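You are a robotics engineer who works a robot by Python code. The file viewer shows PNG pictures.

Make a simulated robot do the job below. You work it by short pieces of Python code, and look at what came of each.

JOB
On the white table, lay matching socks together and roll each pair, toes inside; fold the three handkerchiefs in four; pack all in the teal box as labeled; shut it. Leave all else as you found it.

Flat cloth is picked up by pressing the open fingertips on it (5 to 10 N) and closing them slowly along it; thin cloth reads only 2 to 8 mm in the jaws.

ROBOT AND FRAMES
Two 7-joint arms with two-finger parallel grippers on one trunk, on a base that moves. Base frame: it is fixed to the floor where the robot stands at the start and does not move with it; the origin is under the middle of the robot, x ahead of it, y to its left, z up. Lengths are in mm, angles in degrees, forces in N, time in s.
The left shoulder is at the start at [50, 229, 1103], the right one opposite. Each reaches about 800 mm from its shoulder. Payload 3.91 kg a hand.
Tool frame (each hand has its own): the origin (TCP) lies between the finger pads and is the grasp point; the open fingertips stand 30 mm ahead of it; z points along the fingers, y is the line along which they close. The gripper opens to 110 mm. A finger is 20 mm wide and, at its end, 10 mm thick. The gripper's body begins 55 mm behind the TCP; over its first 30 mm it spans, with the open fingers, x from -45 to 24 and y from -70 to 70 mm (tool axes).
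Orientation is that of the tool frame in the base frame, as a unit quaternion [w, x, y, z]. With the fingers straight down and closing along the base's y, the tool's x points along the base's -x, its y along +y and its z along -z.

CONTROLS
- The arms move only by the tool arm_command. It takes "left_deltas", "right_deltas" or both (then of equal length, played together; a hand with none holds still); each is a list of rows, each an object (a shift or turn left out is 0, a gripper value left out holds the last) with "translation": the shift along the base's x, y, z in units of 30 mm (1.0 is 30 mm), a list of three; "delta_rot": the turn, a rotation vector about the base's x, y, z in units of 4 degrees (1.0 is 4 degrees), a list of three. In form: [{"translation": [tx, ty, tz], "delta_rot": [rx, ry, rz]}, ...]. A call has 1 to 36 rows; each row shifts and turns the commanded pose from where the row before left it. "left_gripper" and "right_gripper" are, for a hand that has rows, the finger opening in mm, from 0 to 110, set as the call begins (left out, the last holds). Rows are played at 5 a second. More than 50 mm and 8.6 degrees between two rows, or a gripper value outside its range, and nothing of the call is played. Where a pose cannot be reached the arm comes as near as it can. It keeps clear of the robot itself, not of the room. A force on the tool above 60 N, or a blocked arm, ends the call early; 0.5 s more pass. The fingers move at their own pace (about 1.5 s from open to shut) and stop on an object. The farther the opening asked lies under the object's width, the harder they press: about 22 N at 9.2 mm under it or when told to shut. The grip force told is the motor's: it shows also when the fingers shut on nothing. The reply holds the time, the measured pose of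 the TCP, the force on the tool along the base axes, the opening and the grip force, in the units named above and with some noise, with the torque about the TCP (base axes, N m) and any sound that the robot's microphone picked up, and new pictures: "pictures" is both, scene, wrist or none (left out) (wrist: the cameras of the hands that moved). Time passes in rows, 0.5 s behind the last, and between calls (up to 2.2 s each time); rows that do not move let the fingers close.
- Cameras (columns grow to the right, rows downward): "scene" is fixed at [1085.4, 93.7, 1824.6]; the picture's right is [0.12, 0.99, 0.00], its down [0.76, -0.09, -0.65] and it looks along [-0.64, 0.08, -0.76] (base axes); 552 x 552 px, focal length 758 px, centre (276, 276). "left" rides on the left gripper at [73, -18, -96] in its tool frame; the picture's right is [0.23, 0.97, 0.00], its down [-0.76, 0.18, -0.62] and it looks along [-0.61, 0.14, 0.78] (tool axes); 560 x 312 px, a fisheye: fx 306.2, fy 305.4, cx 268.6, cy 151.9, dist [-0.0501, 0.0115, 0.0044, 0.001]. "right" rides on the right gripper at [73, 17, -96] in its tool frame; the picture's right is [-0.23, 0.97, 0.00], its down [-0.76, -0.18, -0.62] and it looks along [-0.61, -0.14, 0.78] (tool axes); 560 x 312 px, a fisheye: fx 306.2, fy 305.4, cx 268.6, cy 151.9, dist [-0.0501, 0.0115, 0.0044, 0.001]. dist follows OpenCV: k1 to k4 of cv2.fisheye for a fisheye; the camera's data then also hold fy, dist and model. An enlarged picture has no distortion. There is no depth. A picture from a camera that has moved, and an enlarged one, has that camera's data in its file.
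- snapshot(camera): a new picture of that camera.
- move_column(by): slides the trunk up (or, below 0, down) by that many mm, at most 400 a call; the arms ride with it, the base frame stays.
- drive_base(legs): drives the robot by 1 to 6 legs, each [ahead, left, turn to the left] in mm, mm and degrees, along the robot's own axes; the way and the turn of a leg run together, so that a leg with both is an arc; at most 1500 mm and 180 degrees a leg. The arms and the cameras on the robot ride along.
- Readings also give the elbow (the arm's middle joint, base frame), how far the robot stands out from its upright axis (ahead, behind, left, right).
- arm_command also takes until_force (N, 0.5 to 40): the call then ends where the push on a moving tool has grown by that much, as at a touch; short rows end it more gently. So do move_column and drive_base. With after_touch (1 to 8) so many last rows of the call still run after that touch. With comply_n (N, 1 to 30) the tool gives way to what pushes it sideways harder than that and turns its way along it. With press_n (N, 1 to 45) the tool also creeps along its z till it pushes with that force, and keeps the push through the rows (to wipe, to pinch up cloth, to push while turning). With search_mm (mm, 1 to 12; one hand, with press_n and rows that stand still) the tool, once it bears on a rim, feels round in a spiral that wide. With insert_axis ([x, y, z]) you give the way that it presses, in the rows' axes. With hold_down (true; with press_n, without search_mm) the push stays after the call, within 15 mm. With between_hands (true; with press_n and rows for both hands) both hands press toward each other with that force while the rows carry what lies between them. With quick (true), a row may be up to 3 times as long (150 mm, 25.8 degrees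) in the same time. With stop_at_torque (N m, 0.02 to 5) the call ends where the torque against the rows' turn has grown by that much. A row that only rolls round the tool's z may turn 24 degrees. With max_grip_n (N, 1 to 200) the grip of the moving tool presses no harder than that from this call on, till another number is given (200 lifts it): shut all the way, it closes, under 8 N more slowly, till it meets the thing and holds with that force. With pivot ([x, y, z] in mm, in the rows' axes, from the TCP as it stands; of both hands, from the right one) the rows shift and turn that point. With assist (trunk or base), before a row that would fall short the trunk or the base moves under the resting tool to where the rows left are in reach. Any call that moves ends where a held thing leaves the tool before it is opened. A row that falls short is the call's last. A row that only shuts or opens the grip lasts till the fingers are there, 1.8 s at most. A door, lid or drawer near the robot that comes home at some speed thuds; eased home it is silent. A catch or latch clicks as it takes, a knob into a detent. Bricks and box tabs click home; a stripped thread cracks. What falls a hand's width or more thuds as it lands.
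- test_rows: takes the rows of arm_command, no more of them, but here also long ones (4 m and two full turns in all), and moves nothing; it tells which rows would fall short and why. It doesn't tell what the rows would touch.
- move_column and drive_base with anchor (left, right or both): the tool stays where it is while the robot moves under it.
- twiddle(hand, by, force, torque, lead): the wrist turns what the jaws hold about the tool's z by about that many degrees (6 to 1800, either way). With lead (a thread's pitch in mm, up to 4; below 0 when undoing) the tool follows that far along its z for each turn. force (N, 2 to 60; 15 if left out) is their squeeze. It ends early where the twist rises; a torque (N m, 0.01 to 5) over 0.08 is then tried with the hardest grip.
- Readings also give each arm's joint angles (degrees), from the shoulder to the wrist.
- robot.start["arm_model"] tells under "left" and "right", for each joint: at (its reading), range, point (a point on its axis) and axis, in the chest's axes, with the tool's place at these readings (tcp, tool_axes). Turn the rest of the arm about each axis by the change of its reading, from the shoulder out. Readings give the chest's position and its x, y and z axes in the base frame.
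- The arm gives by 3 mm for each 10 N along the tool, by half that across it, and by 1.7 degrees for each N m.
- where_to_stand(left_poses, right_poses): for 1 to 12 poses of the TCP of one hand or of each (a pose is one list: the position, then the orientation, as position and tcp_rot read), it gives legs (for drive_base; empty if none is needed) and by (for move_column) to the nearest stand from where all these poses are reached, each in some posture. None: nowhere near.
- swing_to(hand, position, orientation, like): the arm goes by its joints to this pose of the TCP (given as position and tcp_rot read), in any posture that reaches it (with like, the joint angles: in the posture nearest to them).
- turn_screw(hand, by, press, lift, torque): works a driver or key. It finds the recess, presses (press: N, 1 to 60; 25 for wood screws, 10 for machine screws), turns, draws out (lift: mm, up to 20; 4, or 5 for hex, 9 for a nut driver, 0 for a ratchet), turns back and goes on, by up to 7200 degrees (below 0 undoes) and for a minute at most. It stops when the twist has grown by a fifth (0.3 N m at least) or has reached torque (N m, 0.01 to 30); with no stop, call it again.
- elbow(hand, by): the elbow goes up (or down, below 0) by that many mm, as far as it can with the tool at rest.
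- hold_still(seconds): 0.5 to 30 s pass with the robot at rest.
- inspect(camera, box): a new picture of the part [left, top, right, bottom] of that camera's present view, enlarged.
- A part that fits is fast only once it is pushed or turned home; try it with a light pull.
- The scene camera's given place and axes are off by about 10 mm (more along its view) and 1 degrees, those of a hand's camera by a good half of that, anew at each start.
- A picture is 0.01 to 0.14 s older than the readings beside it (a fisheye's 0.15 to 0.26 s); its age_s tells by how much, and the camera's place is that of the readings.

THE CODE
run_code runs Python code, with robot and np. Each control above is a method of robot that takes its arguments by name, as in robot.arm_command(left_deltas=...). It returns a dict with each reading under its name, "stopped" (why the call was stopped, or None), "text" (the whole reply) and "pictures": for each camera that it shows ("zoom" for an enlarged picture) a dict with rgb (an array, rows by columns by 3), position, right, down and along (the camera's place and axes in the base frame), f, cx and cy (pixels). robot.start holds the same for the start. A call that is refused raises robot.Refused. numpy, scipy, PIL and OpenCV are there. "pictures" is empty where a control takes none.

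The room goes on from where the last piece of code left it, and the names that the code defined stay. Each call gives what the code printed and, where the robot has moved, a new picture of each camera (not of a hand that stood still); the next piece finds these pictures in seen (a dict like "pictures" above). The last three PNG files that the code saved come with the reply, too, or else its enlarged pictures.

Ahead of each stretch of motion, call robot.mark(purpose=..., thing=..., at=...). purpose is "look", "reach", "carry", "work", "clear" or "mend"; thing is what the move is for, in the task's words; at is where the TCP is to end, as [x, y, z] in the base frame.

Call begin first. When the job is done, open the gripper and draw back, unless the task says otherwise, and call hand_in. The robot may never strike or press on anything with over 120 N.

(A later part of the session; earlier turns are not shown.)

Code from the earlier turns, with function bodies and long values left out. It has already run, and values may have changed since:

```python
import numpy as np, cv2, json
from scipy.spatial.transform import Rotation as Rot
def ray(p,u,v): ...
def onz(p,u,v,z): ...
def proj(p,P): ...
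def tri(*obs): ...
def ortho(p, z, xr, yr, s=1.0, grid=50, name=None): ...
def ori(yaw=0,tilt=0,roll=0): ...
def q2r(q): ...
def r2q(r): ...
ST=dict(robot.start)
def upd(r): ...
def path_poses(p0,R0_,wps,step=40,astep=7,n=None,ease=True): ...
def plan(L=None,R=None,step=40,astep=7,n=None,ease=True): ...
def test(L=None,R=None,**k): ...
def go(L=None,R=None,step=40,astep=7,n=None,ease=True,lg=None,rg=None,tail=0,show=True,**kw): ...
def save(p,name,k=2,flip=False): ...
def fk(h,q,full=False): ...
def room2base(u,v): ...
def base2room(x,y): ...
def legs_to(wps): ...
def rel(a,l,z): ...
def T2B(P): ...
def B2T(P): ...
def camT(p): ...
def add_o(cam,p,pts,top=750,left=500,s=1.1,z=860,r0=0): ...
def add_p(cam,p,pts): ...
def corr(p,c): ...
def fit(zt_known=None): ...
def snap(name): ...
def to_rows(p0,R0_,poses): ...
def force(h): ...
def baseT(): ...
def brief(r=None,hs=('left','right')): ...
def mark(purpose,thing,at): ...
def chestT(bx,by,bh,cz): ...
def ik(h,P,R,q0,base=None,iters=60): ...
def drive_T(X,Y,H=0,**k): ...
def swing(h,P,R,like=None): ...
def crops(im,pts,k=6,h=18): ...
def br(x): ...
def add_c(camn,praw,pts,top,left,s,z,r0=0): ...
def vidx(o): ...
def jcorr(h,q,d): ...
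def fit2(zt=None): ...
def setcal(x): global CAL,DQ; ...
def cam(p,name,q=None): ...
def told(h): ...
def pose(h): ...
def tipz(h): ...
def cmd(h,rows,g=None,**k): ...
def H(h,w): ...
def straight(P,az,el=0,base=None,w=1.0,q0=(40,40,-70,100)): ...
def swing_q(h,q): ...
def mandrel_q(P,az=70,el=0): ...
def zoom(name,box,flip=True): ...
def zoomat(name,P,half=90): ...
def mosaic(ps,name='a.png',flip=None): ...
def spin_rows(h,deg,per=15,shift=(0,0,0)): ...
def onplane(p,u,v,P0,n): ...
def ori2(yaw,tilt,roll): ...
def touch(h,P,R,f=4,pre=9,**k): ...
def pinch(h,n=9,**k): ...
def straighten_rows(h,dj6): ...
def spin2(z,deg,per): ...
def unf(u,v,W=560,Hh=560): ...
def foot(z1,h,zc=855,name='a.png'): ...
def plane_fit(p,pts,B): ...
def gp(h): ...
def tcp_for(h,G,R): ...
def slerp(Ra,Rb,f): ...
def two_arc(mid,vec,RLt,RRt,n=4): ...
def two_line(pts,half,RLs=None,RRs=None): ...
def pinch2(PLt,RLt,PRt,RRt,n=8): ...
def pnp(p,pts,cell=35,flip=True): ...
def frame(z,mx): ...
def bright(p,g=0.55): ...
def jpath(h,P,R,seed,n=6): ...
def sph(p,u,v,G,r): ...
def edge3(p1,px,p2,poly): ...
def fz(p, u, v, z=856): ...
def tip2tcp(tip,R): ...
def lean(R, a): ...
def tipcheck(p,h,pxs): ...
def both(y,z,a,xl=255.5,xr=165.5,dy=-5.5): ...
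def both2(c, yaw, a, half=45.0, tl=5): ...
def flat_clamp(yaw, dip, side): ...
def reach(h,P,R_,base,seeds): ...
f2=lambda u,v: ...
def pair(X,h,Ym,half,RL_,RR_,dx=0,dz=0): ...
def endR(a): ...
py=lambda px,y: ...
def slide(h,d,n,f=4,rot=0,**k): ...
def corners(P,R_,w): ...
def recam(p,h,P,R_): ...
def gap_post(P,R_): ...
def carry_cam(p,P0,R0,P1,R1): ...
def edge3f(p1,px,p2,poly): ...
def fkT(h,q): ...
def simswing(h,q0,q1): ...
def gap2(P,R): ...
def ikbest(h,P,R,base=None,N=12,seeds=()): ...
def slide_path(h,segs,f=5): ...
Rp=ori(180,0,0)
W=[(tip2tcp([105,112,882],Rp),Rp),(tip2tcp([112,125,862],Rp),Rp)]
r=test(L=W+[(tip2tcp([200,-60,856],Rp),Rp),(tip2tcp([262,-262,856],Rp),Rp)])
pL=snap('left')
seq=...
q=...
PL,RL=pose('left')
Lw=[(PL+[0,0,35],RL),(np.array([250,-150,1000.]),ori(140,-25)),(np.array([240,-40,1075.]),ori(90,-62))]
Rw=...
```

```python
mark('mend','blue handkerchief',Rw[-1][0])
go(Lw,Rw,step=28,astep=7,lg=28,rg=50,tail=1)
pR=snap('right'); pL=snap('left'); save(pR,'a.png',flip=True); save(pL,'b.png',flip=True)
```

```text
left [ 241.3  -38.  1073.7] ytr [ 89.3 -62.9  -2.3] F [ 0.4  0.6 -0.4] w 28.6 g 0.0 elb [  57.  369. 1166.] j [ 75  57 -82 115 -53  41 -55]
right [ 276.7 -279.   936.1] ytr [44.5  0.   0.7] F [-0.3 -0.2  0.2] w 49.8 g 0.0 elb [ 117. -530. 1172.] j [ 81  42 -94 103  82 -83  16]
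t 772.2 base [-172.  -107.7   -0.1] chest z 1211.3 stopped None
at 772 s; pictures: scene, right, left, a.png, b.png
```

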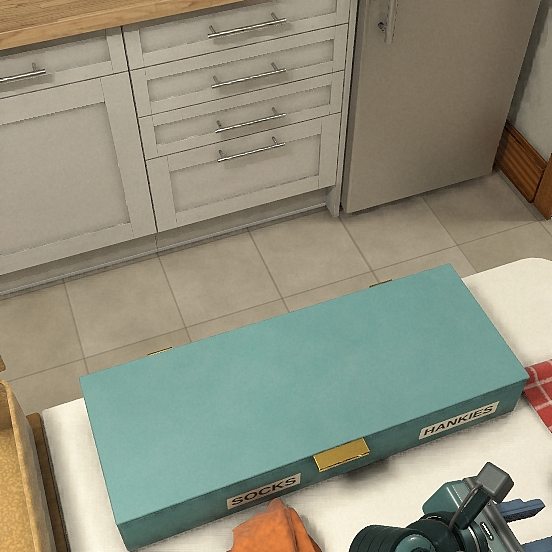

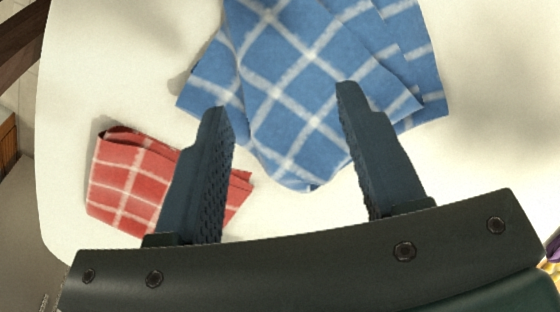

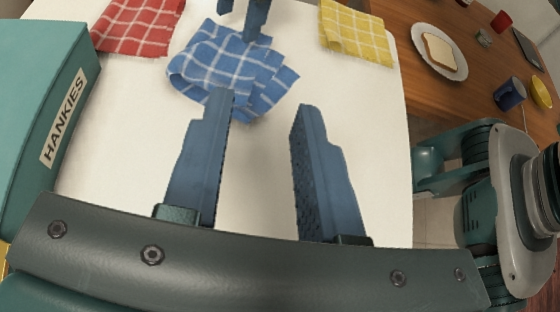

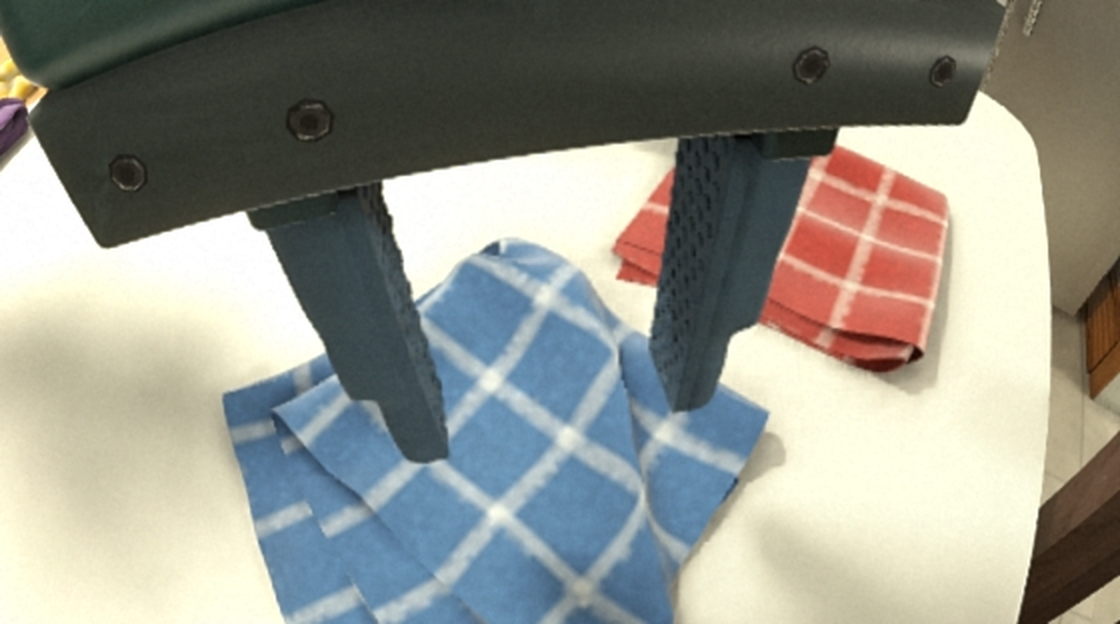

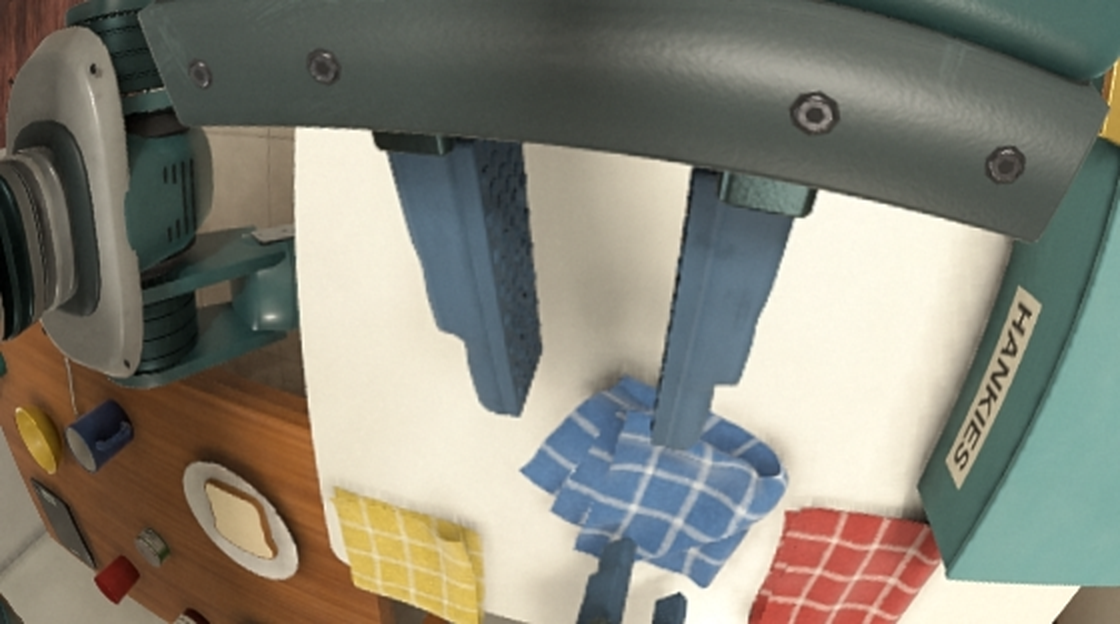

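```python
pTr2=pL
c4=fz(pL,575,545,z=857); print('c4',c4.round(),[fz(pL,*u,z=858).round() for u in [(522,470),(553,507),(705,586),(787,480),(787,510)]])
Rv=ori(45,0)
go(R=[(tip2tcp([268,-272,862],Rv),Rv)],step=16,show=False)
cmd('right',[{}]*6,press_n=7); brief(hs=('right',))
if force('right')[2]<4: cmd('right',[{}]*3,press_n=7); brief(hs=('right',))
slide_path('right',[((0,-5),1,0),((-3,-100),10,0),((0,-5),1,0)],f=7)
pR=snap('right'); pL=snap('left'); save(pR,'a.png',flip=True); save(pL,'b.png',flip=True)
```

```text
c4 [ 226. -328.  857.] [array([ 180., -264.,  858.]), array([ 205., -292.,  858.]), array([ 332., -346.,  858.]), array([ 360., -227.,  858.]), array([ 368., -254.,  858.])]
right [ 267.9 -272.8  884.2] ytr [44.6 -0.2 -0.3] F [-1.5 -0.8  8.7] w 50.0 g 0.0 elb [ 118. -522. 1146.] j [ 76  40 -97 101  76 -78  18]
t 774.8 base [-172.  -107.7   -0.1] chest z 1211.1 stopped None
right [ 265.2 -382.7  884.4] ytr [44.9 -0.  -0.4] F [-0.2  1.6  6. ] w 49.8 g 0.1 elb [  59. -585. 1158.] j [ 74  56 -95 103  77 -76   4]
t 777.6 base [-172.  -107.7   -0.1] chest z 1211.1 stopped None
at 778 s; pictures: scene, right, a.png, b.png
```

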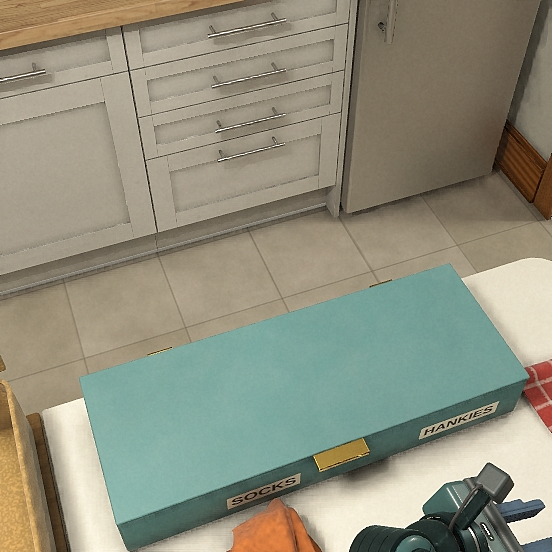

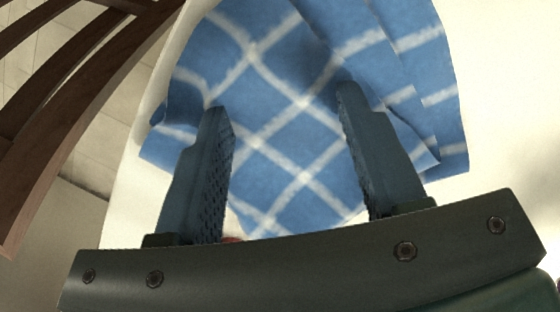

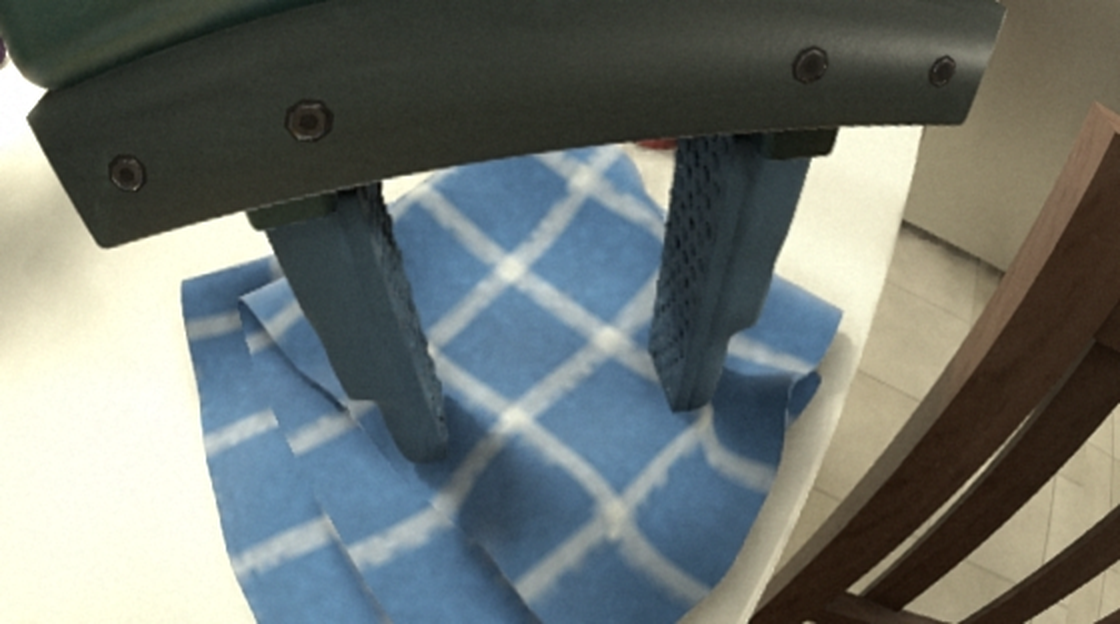

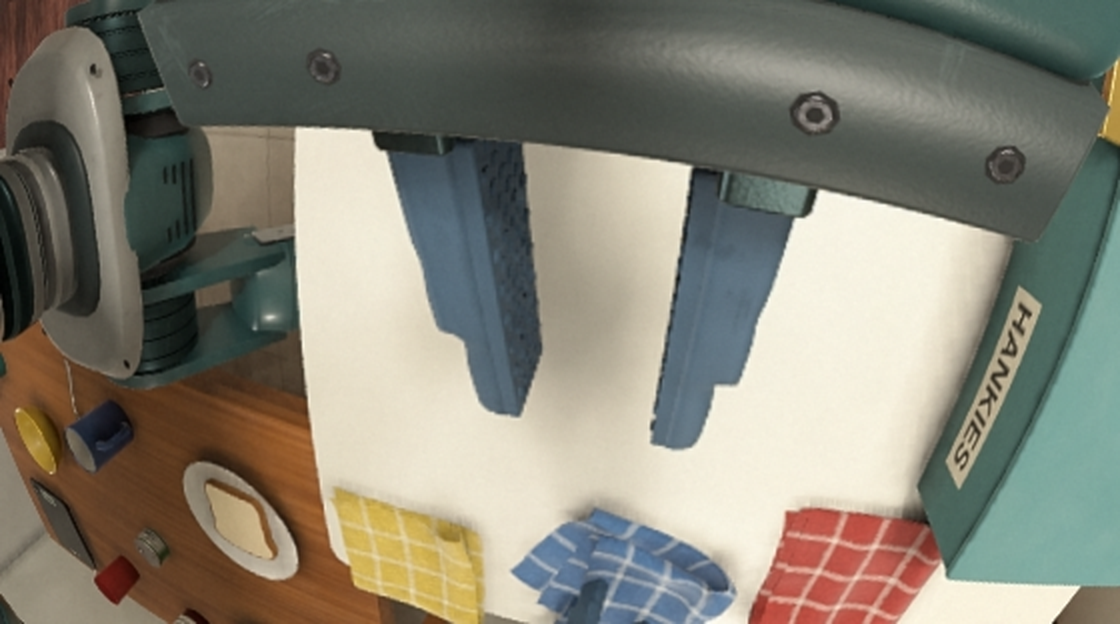

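```python
Zb=cam(zoom('left',[235,0,325,90]),'left'); mosaic([Zb],'a.png')
for u in [(710,595),(770,495),(841,311),(540,620)]: print(u,fz(pR,*u,z=860).round())
print([fz(pR,*u,z=853).round() for u in [(750,618),(860,360)]])
```

```text
(710, 595) [ 241. -434.  860.]
(770, 495) [ 268. -436.  860.]
(841, 311) [ 329. -435.  860.]
(540, 620) [ 220. -408.  860.]
[array([ 243., -445.,  853.]), array([ 322., -446.,  853.])]
at 778 s; pictures: a.png
```

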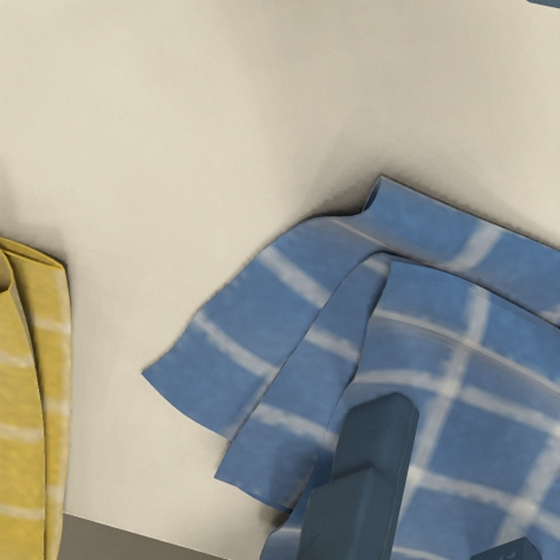

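```python
slide_path('right',[((0,-34),5,0)],f=6)
P,R=pose('right')
W=[(P+[0,0,35],R),(tip2tcp((240,-460,935),lean(ori(20,0),30)),lean(ori(20,0),30)),(tip2tcp((228,-490,905),endR(60)),endR(60))]
r=test(R=W,step=24,astep=7)
if 'every row' in r['text']:
    mark('reach','blue handkerchief',W[-1][0])
    go(R=W[:2],step=24,astep=7,rg=44,show=False)
    pR1=snap('right')
    go(R=W[2:],step=24,astep=7,tail=1)
    pR2=snap('right'); save(pR1,'a.png',flip=True); save(pR2,'b.png',flip=True)
```

```text
right [ 265.6 -417.3  884.5] ytr [44.8  0.  -0.4] F [-0.7  1.3  6.2] w 50.0 g 0.3 elb [  41. -597. 1162.] j [ 74  60 -95 101  78 -75  -2]
t 779.1 base [-172.  -107.7   -0.1] chest z 1211.1 stopped None
15 rows: every row is in reach
right [ 226.7 -517.3  917.4] ytr [ 0.4  0.1 59.6] F [ 1.9 -0.9 -1.6] w 43.9 g 0.2 elb [ -34. -630. 1153.] j [ 56  74 -84  68 152 -83 -28]
t 783.1 base [-172.  -107.7   -0.1] chest z 1211.2 stopped None
at 783 s; pictures: scene, right, a.png, b.png
```

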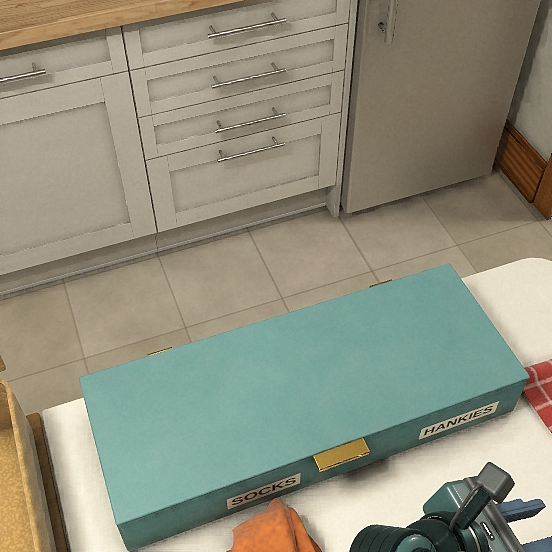

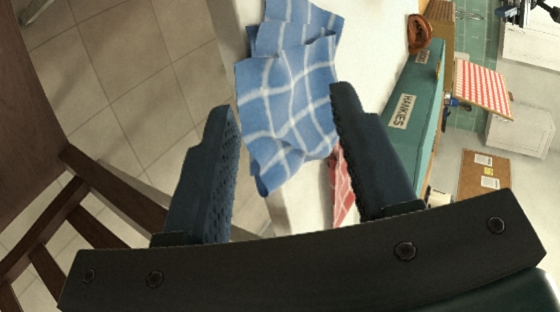

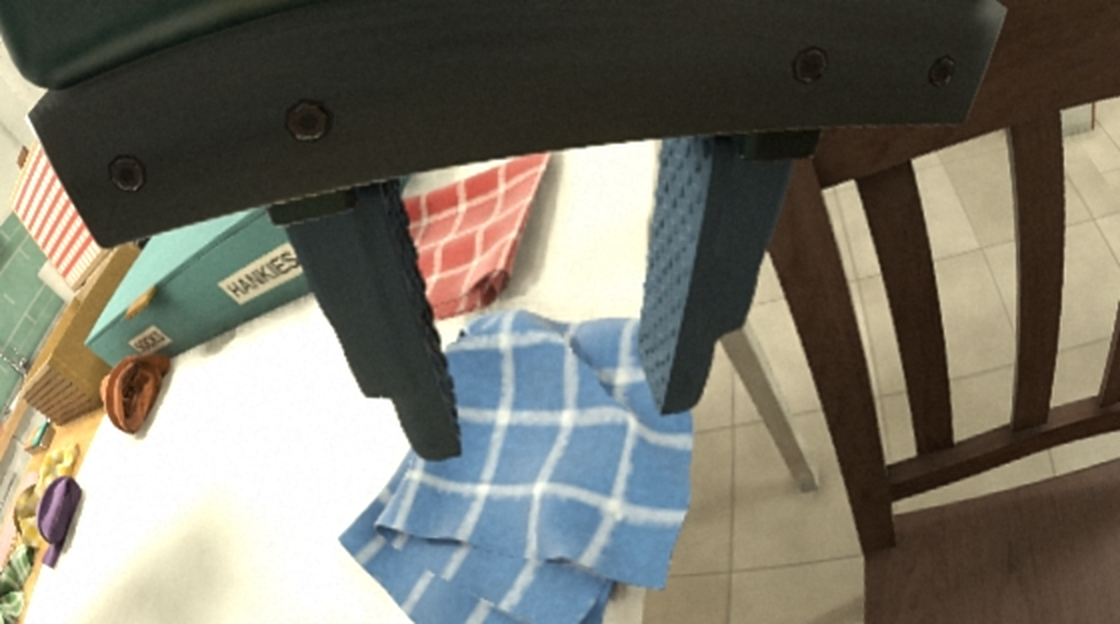

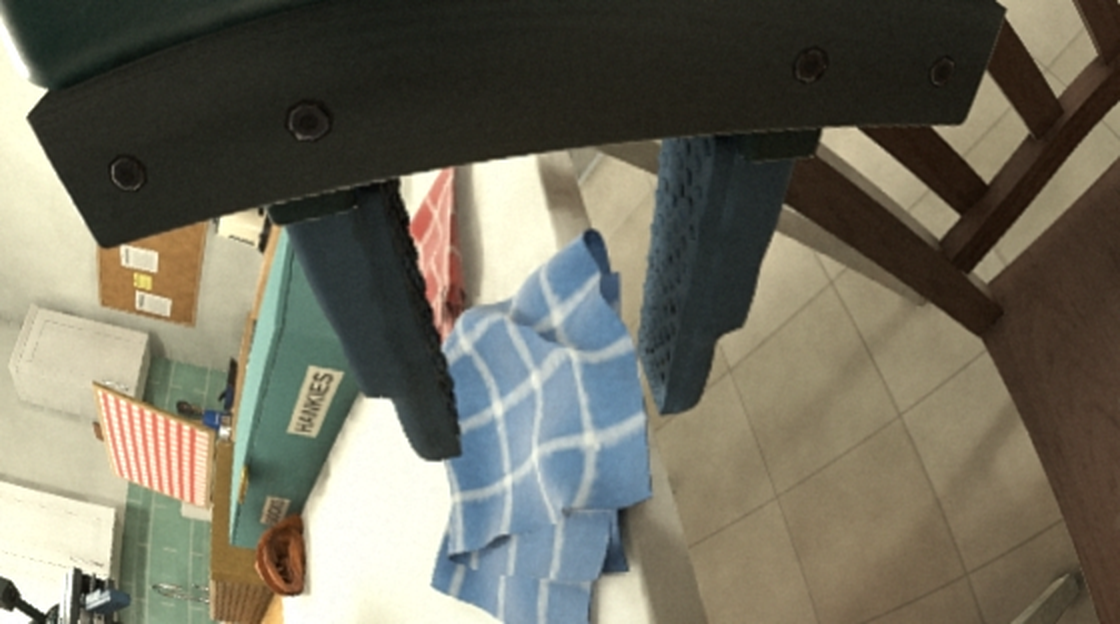

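```python
print(tri((pR1,*f2(665,588)),(pR2,*f2(651,496))))
print('stripe on side edge',tri((pR1,*f2(685,518)),(pR2,*f2(646,428))))
print('stripe on near edge',tri((pR1,*f2(586,563)),(pR2,*f2(580,508))))
print('table edge',fz(pR1,645,600,853).round(),fz(pR2,628,540,853).round(),fz(pR2,540,170,853).round())
print('low layers',fz(pR2,626,572,855).round(),fz(pR2,615,512,855).round(),fz(pR1,612,585,855).round())
Zb=zoomat('right',[225,-455,855],45); mosaic([Zb],'a.png')
```

```text
(array([ 217.3, -461.5,  853.8]), [0.4, 0.4])
stripe on side edge (array([ 242.2, -465.1,  849.9]), [1.1, 1.1])
stripe on near edge (array([ 225.1, -435.7,  862.4]), [0.4, 0.4])
table edge [ 213. -454.  853.] [ 210. -444.  853.] [ 390. -456.  853.]
low layers [ 200. -441.  855.] [ 220. -444.  855.] [ 219. -442.  855.]
at 783 s; pictures: a.png
```

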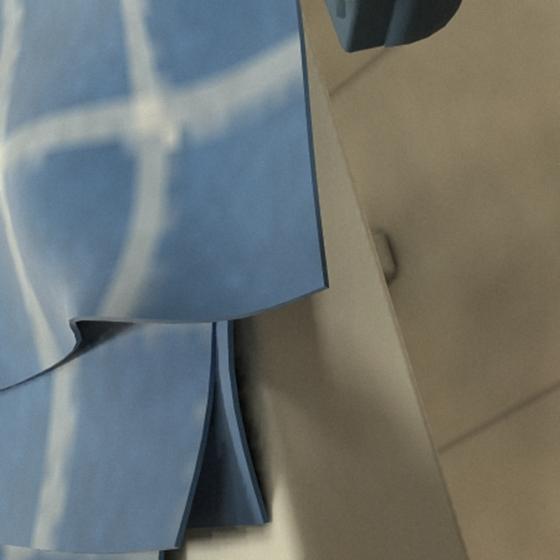

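```python
Rz=Rot.from_euler('z',-11,degrees=True)
Rc=Rz*endR(73); Pc=tip2tcp((229.5,-450,855),Rc)
W=[(tip2tcp((225,-482,868),Rz*endR(70)),Rz*endR(70)),(tip2tcp((226,-468,857),Rc),Rc),(Pc,Rc)]
r=test(R=W,step=14,astep=4)
if 'every row' in r['text']:
    mark('reach','blue handkerchief',Pc)
    go(R=W,step=14,astep=4,rg=36,tail=1)
    Za=zoomat('right',[225,-455,855],60)
    cmd('right',[{}]*4,g=0); brief(hs=('right',))
    Zb=zoomat('right',[225,-455,855],60); mosaic([Za,Zb],'a.png')
```

```text
9 rows: every row is in reach
right [ 223.2 -478.2  862.7] ytr [-10.6   0.1  73. ] F [ 2.5 -1.  -2. ] w 35.9 g 0.1 elb [ -50. -617. 1094.] j [ 28  67 -62  66 161 -76 -33]
t 785.3 base [-172.  -107.7   -0.1] chest z 1210.4 stopped None
right [ 223.2 -478.3  862.8] ytr [-10.6  -0.   73. ] F [ 2.5 -1.1 -1.8] w 1.9 g 22.5 elb [ -50. -617. 1094.] j [ 28  67 -62  66 161 -76 -33]
t 786.8 base [-172.  -107.7   -0.1] chest z 1210.4 stopped None
at 787 s; pictures: scene, right, a.png
```

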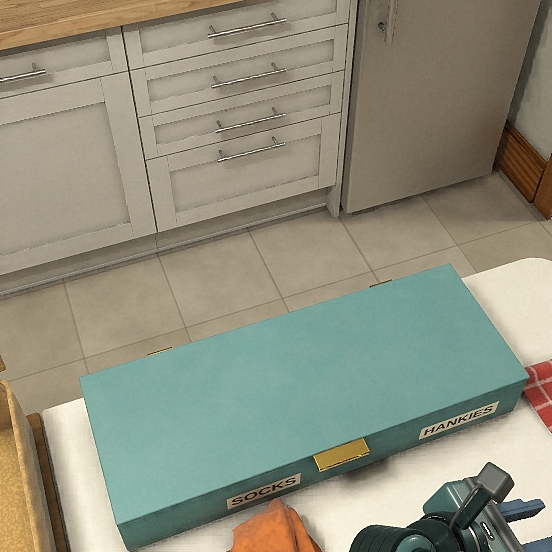

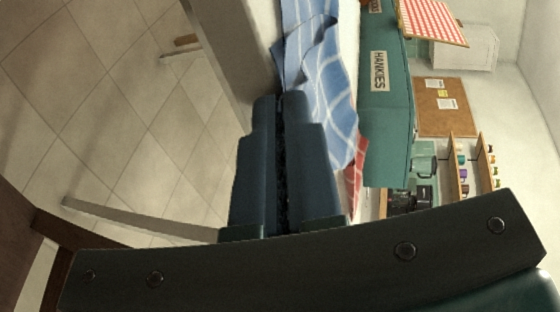

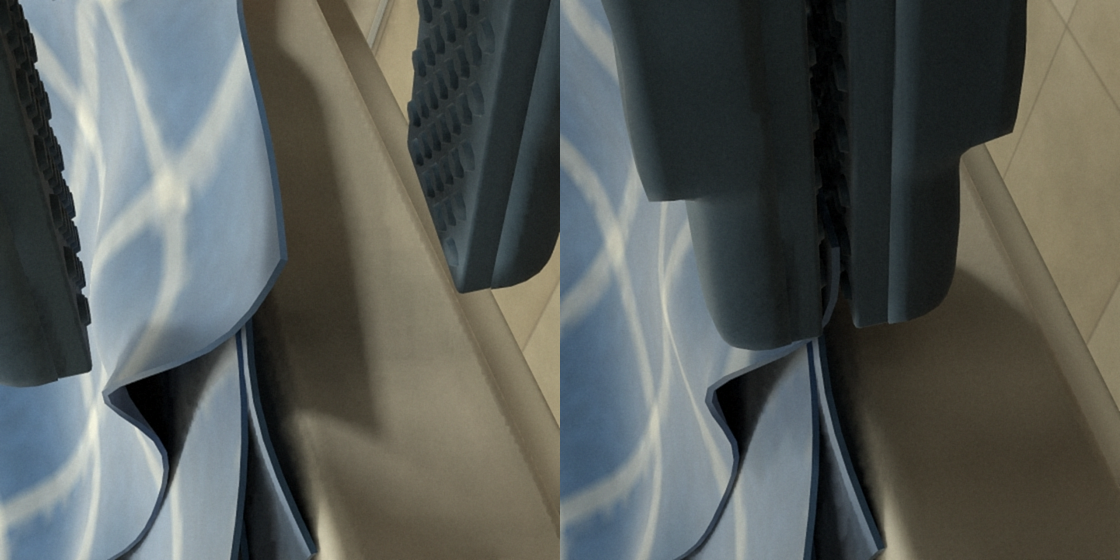

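```python
W=[(tip2tcp(t,R),R) for t,R in [((230,-446,890),Rz*endR(66)),((232,-420,970),endR(48)),((240,-350,1115),lean(ori(45,0),25)),((250,-280,1262),ori(90,12))]]
r=test(R=W,step=26,astep=7)
if 'every row' in r['text']:
    mark('work','blue handkerchief',W[-1][0])
    go(R=W,step=26,astep=7,tail=4)
    pR=snap('right'); pL=snap('left'); save(pR,'a.png',flip=True); save(pL,'b.png',flip=True)
```

```text
23 rows: every row is in reach
right [ 247.8 -279.5 1295.9] ytr [89.3 12.5  0.6] F [ 0.3 -0.3 -0.3] w 1.7 g 22.4 elb [ 102. -524. 1317.] j [ 114   40  -73   90  118 -112  -28]
t 792.3 base [-172.  -107.7   -0.1] chest z 1211.1 stopped None
at 794 s; pictures: scene, right, a.png, b.png
```

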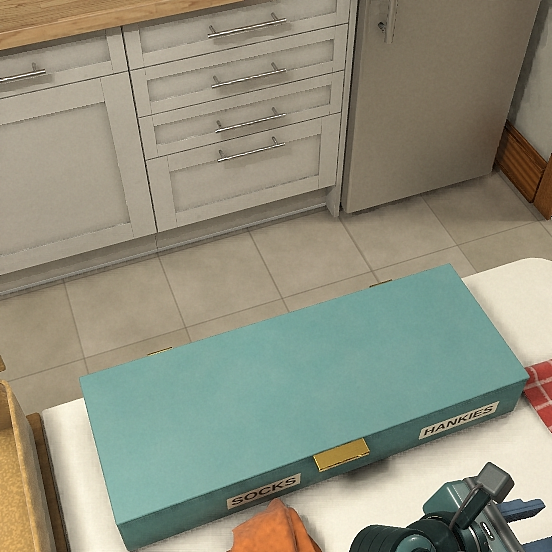

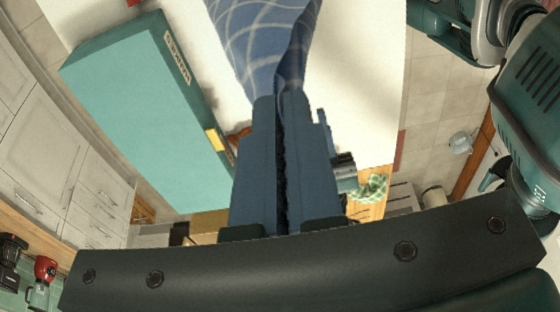

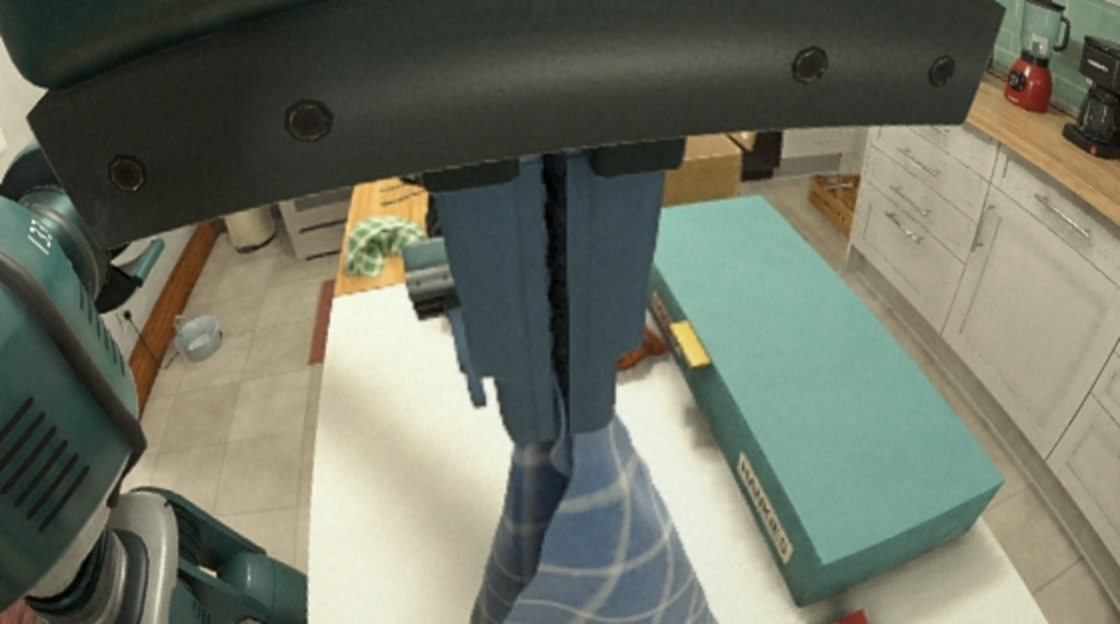

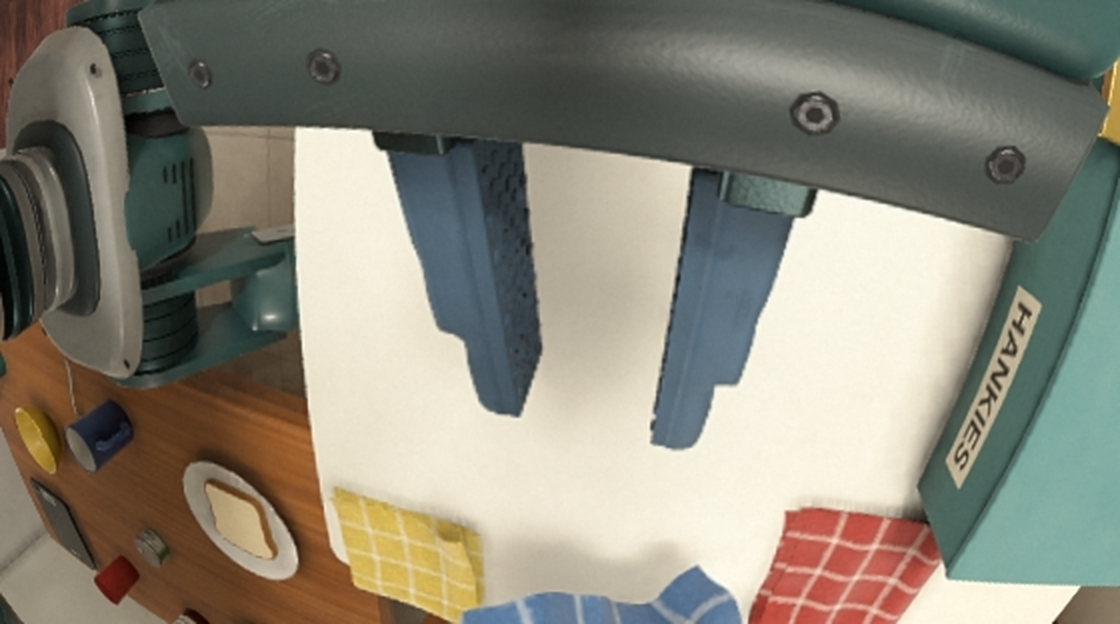

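```python
W=[(np.array([245,-105,1050.]),ori(90,-88))]
r=test(L=W,step=20,astep=6)
if 'every row' in r['text']:
    mark('reach','blue handkerchief',W[-1][0])
    go(W,step=20,astep=6,tail=1)
    pL=snap('left'); save(pL,'a.png',flip=True)
    Za=cam(zoom('left',[170,0,370,200]),'left'); Zb=cam(zoom('right',[195,0,335,140]),'right'); mosaic([Za,Zb],'b.png')
```

```text
6 rows: every row is in reach
left [ 246.  -104.  1048.5] ytr [ 85.2 -87.4  -5.1] F [ 0.3  0.4 -0.1] w 28.6 g 0.0 elb [  62.  320. 1061.] j [ 49  44 -66 106 -36  35 -85]
t 798.4 base [-172.  -107.7   -0.1] chest z 1211.2 stopped None
at 799 s; pictures: scene, left, a.png, b.png
```

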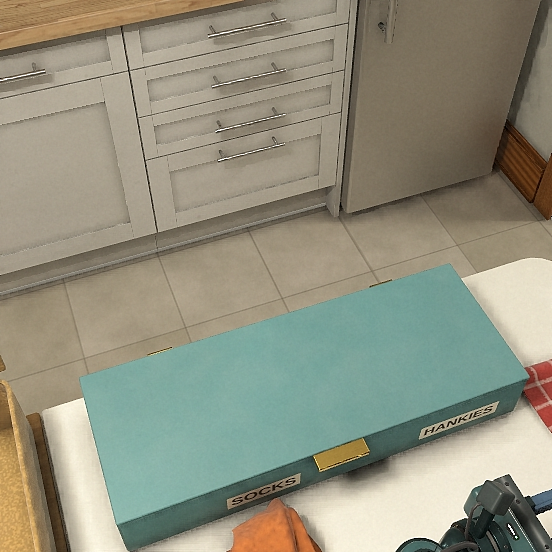

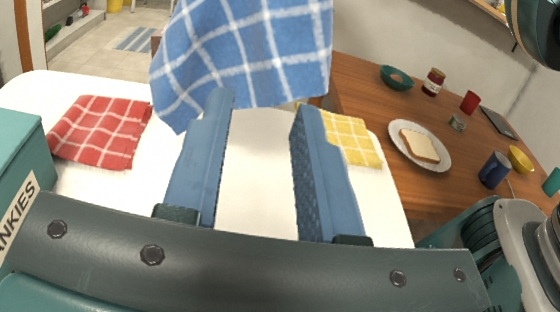

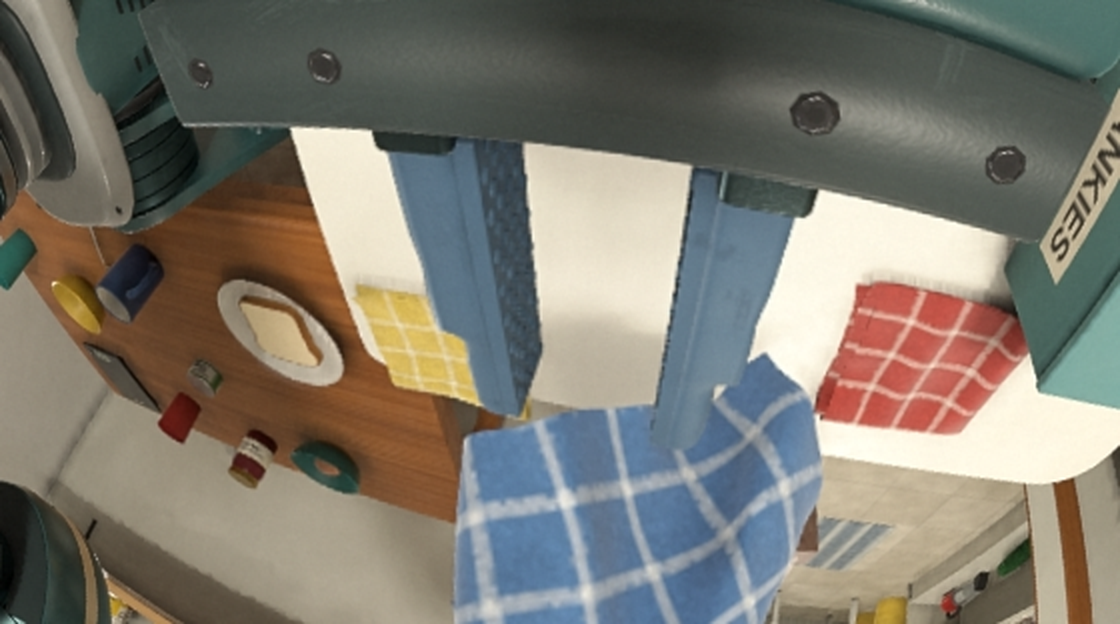

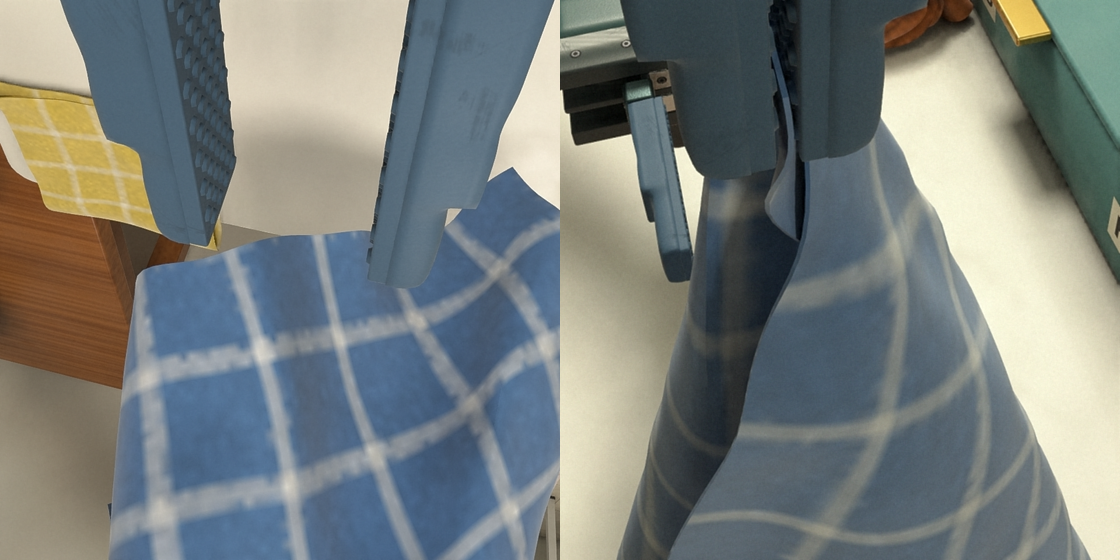

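```python
W=[(tip2tcp(t,R),R) for t,R in [((255,-282,1262),ori(45,8)),((258,-284,1262),lean(ori(0,5),15)),((256,-286,1262),lean(ori(-45,0),26)),((252,-288,1262),ori(-90,-35))]]
q=np.array(ST['right_joint angles'])
for P,R in W:
    q,e,el=ik('right',P,R,q,iters=150); print(np.round(q).astype(int),round(e,1),el.round())
for X,h,Rr in ((170,310,ori(-90,-60)),(178,254,ori(-90,-60)),(392,114,ori(-90,-50)),(289,69,ori(-90,-43,5)),(235,21,ori(-90,-38,9))):
    q,e,el=ik('right',tcp_for('right',[X,-450,855+h],Rr),Rr,q,iters=150); print(X,h,np.round(q).astype(int),round(e,1),el.round(),gap2(tcp_for('right',[X,-450,855+h],Rr),Rr))
r=test(R=W,step=26,astep=8,ease=False)
```

```text
[ 118   41  -77   94  113 -111   16] 0.0 [  95. -524. 1330.]
[ 115   45  -75   94  117 -105   59] 0.0 [  84. -544. 1315.]
[ 114   50  -77   91  126 -100   99] 0.0 [  71. -561. 1304.]
[115  56 -81  94 132 -92 140] 0.0 [  49. -581. 1296.]
170 310 [ 96  94 -85 101 151 -90 103] 0.1 [-125. -647. 1213.] 273.8
178 254 [ 91  94 -91 100 150 -85  94] 0.0 [-122. -647. 1211.] 222.46498184711774
392 114 [ 81  45 -97  36 146 -89  74] 0.2 [ 107. -543. 1171.] 54.78156581194258
289 69 [  80   71 -102   82  137  -63   82] 0.1 [  -8. -625. 1187.] 36.66306511680239
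235 21 [  76   80 -106   96  130  -48   83] 0.3 [ -53. -639. 1188.] 85.9
24 rows: every row is in reach
at 799 s; pictures: scene
```

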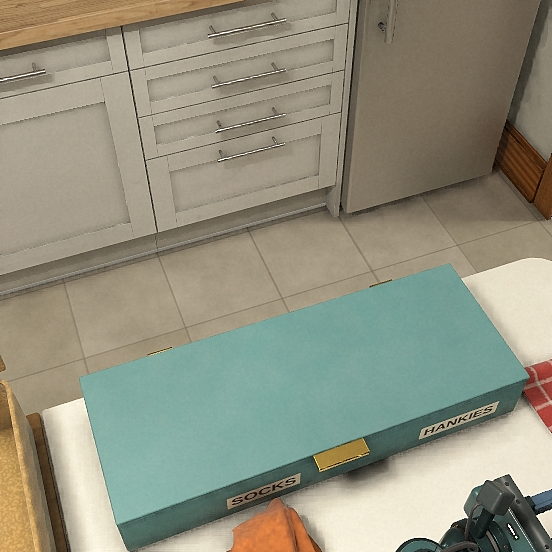

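```python
mark('work','blue handkerchief',W[-1][0])
go(R=W,step=26,astep=8,ease=False,tail=4)
pR=snap('right'); pL=snap('left'); save(pR,'a.png',flip=True); save(pL,'b.png',flip=True)
Za=cam(zoom('left',[170,0,370,200]),'left'); Zb=cam(zoom('right',[170,0,370,200]),'right'); mosaic([Za,Zb],'c.png')
```

```text
right [ 254.2 -305.9 1288.6] ytr [-89.2 -37.3   2.2] F [ 1.4 -0.6 -0.9] w 1.7 g 21.6 elb [  22. -586. 1329.] j [ 130   56 -102   95  141  -84  133]
t 804.4 base [-172.  -107.7   -0.1] chest z 1210.6 stopped None
at 804 s; pictures: scene, right, a.png, b.png, c.png
```

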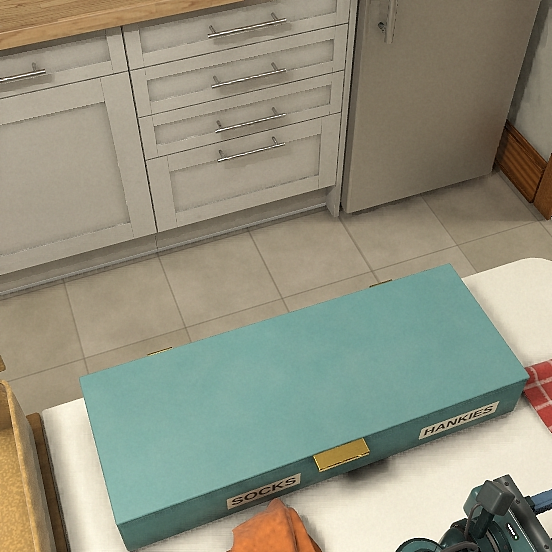

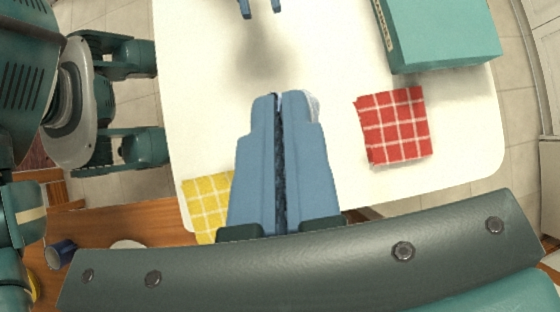

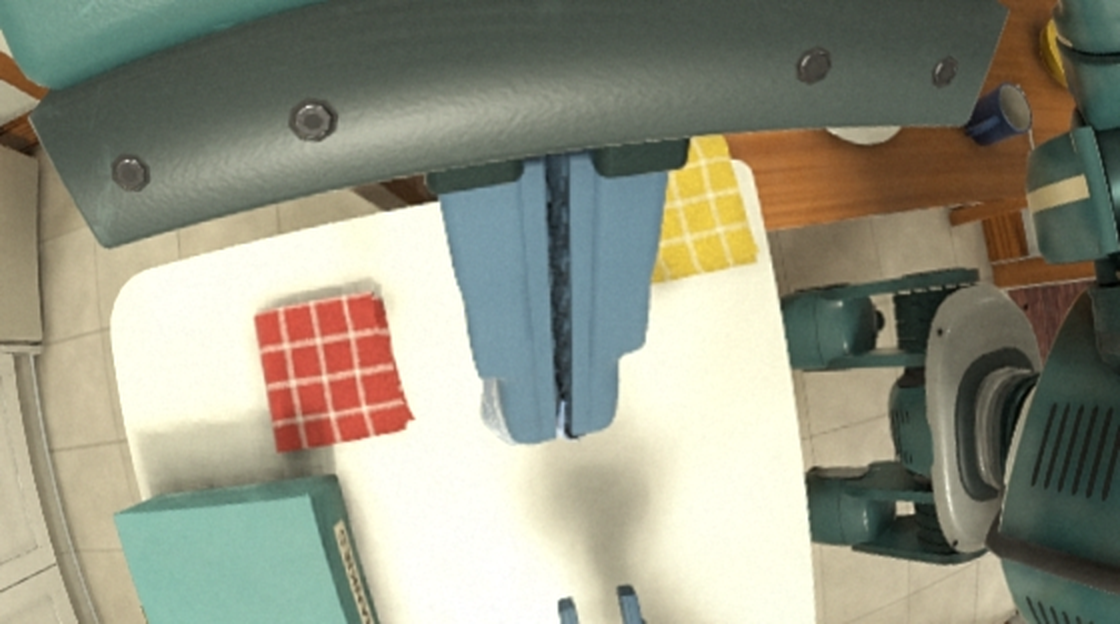

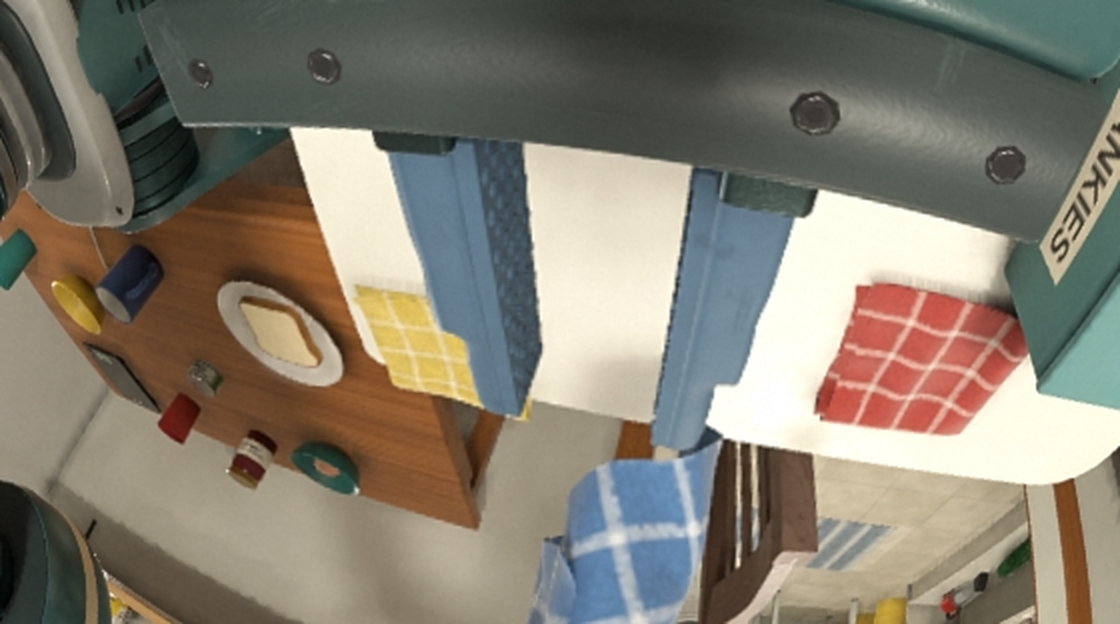

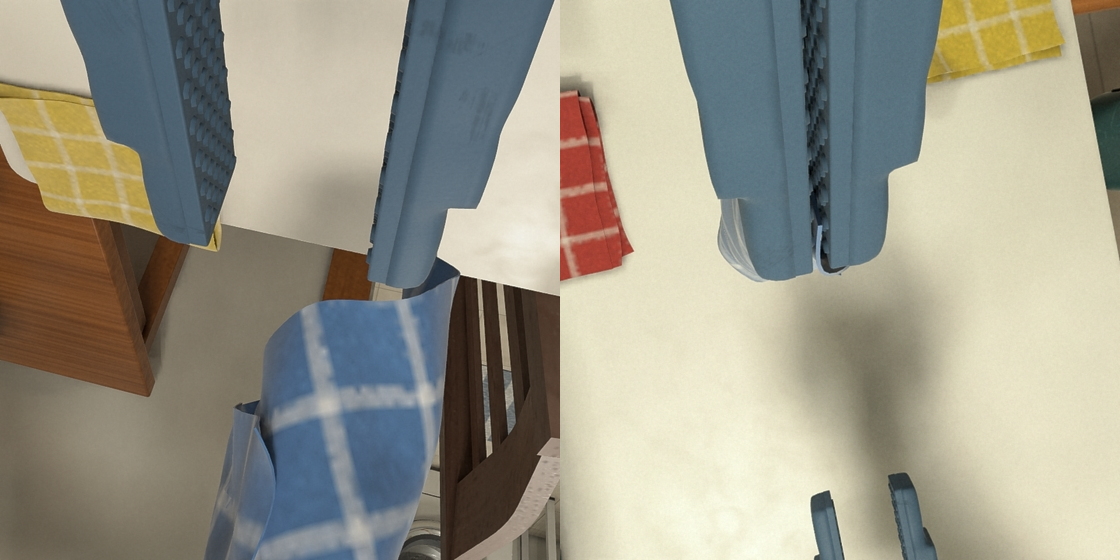

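```python
Za=cam(zoom('left',[190,0,310,120]),'left'); Zb=cam(zoom('left',[250,0,310,60]),'left'); mosaic([Za,Zb],'a.png')
for u in [(235,405),(258,402)]:
    o,d=ray(cam(zoom('left',[170,0,370,200]),'left'),*unf(*u)); 
    for z in (1010,1025,1040): print(u,(o+d*(z-o[2])/d[2]).round())
mosaic([Za,Zb],'a.png')
```

```text
(235, 405) [ 213. -343. 1010.]
(235, 405) [ 219. -299. 1025.]
(235, 405) [ 226. -256. 1040.]
(258, 402) [ 224. -332. 1010.]
(258, 402) [ 229. -290. 1025.]
(258, 402) [ 234. -248. 1040.]
at 804 s; pictures: a.png
```

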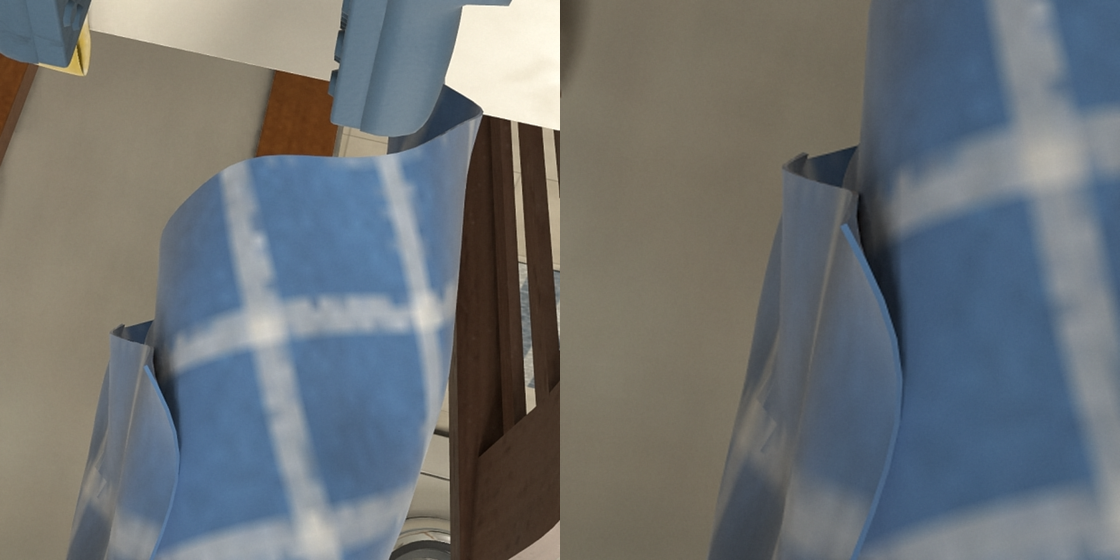

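```python
def ax(yaw,az,ln):
    # hand yawed by yaw, its axis leaned by ln toward azimuth az
    k=np.array([np.sin(np.radians(az)),-np.cos(np.radians(az)),0])
    return Rot.from_rotvec(np.radians(ln)*k)*ori(yaw,0)
print(ax(0,90,30).apply([0,0,1]))
seq=[((256,-284,1262),ax(-45,85,26)),((258,-278,1262),ax(0,75,17)),((258,-270,1262),ax(45,60,12)),((258,-262,1262),ax(90,45,12)),((256,-255,1262),ax(135,30,20)),((254,-248,1262),ax(175,20,36)),((252,-242,1262),ax(205,25,52))]
W=[(tip2tcp(t,R),R) for t,R in seq]
q=np.array(ST['right_joint angles'])
for P,R in W+[(tip2tcp((252,-242,1262),ax(230,50,50)),ax(230,50,50))]:
    q,e,el=ik('right',P,R,q,iters=150); print(np.round(q).astype(int),round(e,1),el.round())
a=plan(None,W,26,8.4,None,False); print(len(a['right_deltas']))
test(R=W,step=26,astep=8.4,ease=False);
```

```text
[ 0.   0.5 -0.9]
[128  51 -96  93 132 -91  94] 0.3 [  44. -565. 1339.]
[126  46 -90  93 124 -97  55] 0.0 [  63. -546. 1346.]
[ 124   42  -86   94  119 -102   13] 0.0 [  79. -531. 1347.]
[ 121   41  -81   95  115 -104  -28] 0.2 [  89. -524. 1340.]
[ 117   43  -74  104  107 -101  -69] 0.0 [  88. -535. 1325.]
[ 114   48  -69  119   95  -94 -102] 0.1 [  75. -556. 1308.]
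[ 109   57  -66  131   84  -81 -126] 0.0 [  48. -587. 1278.]
[ 102   63  -62  122  103  -71 -163] 0.0 [  30. -604. 1252.]
37
37 rows: every row is in reach
at 804 s; pictures: scene
```

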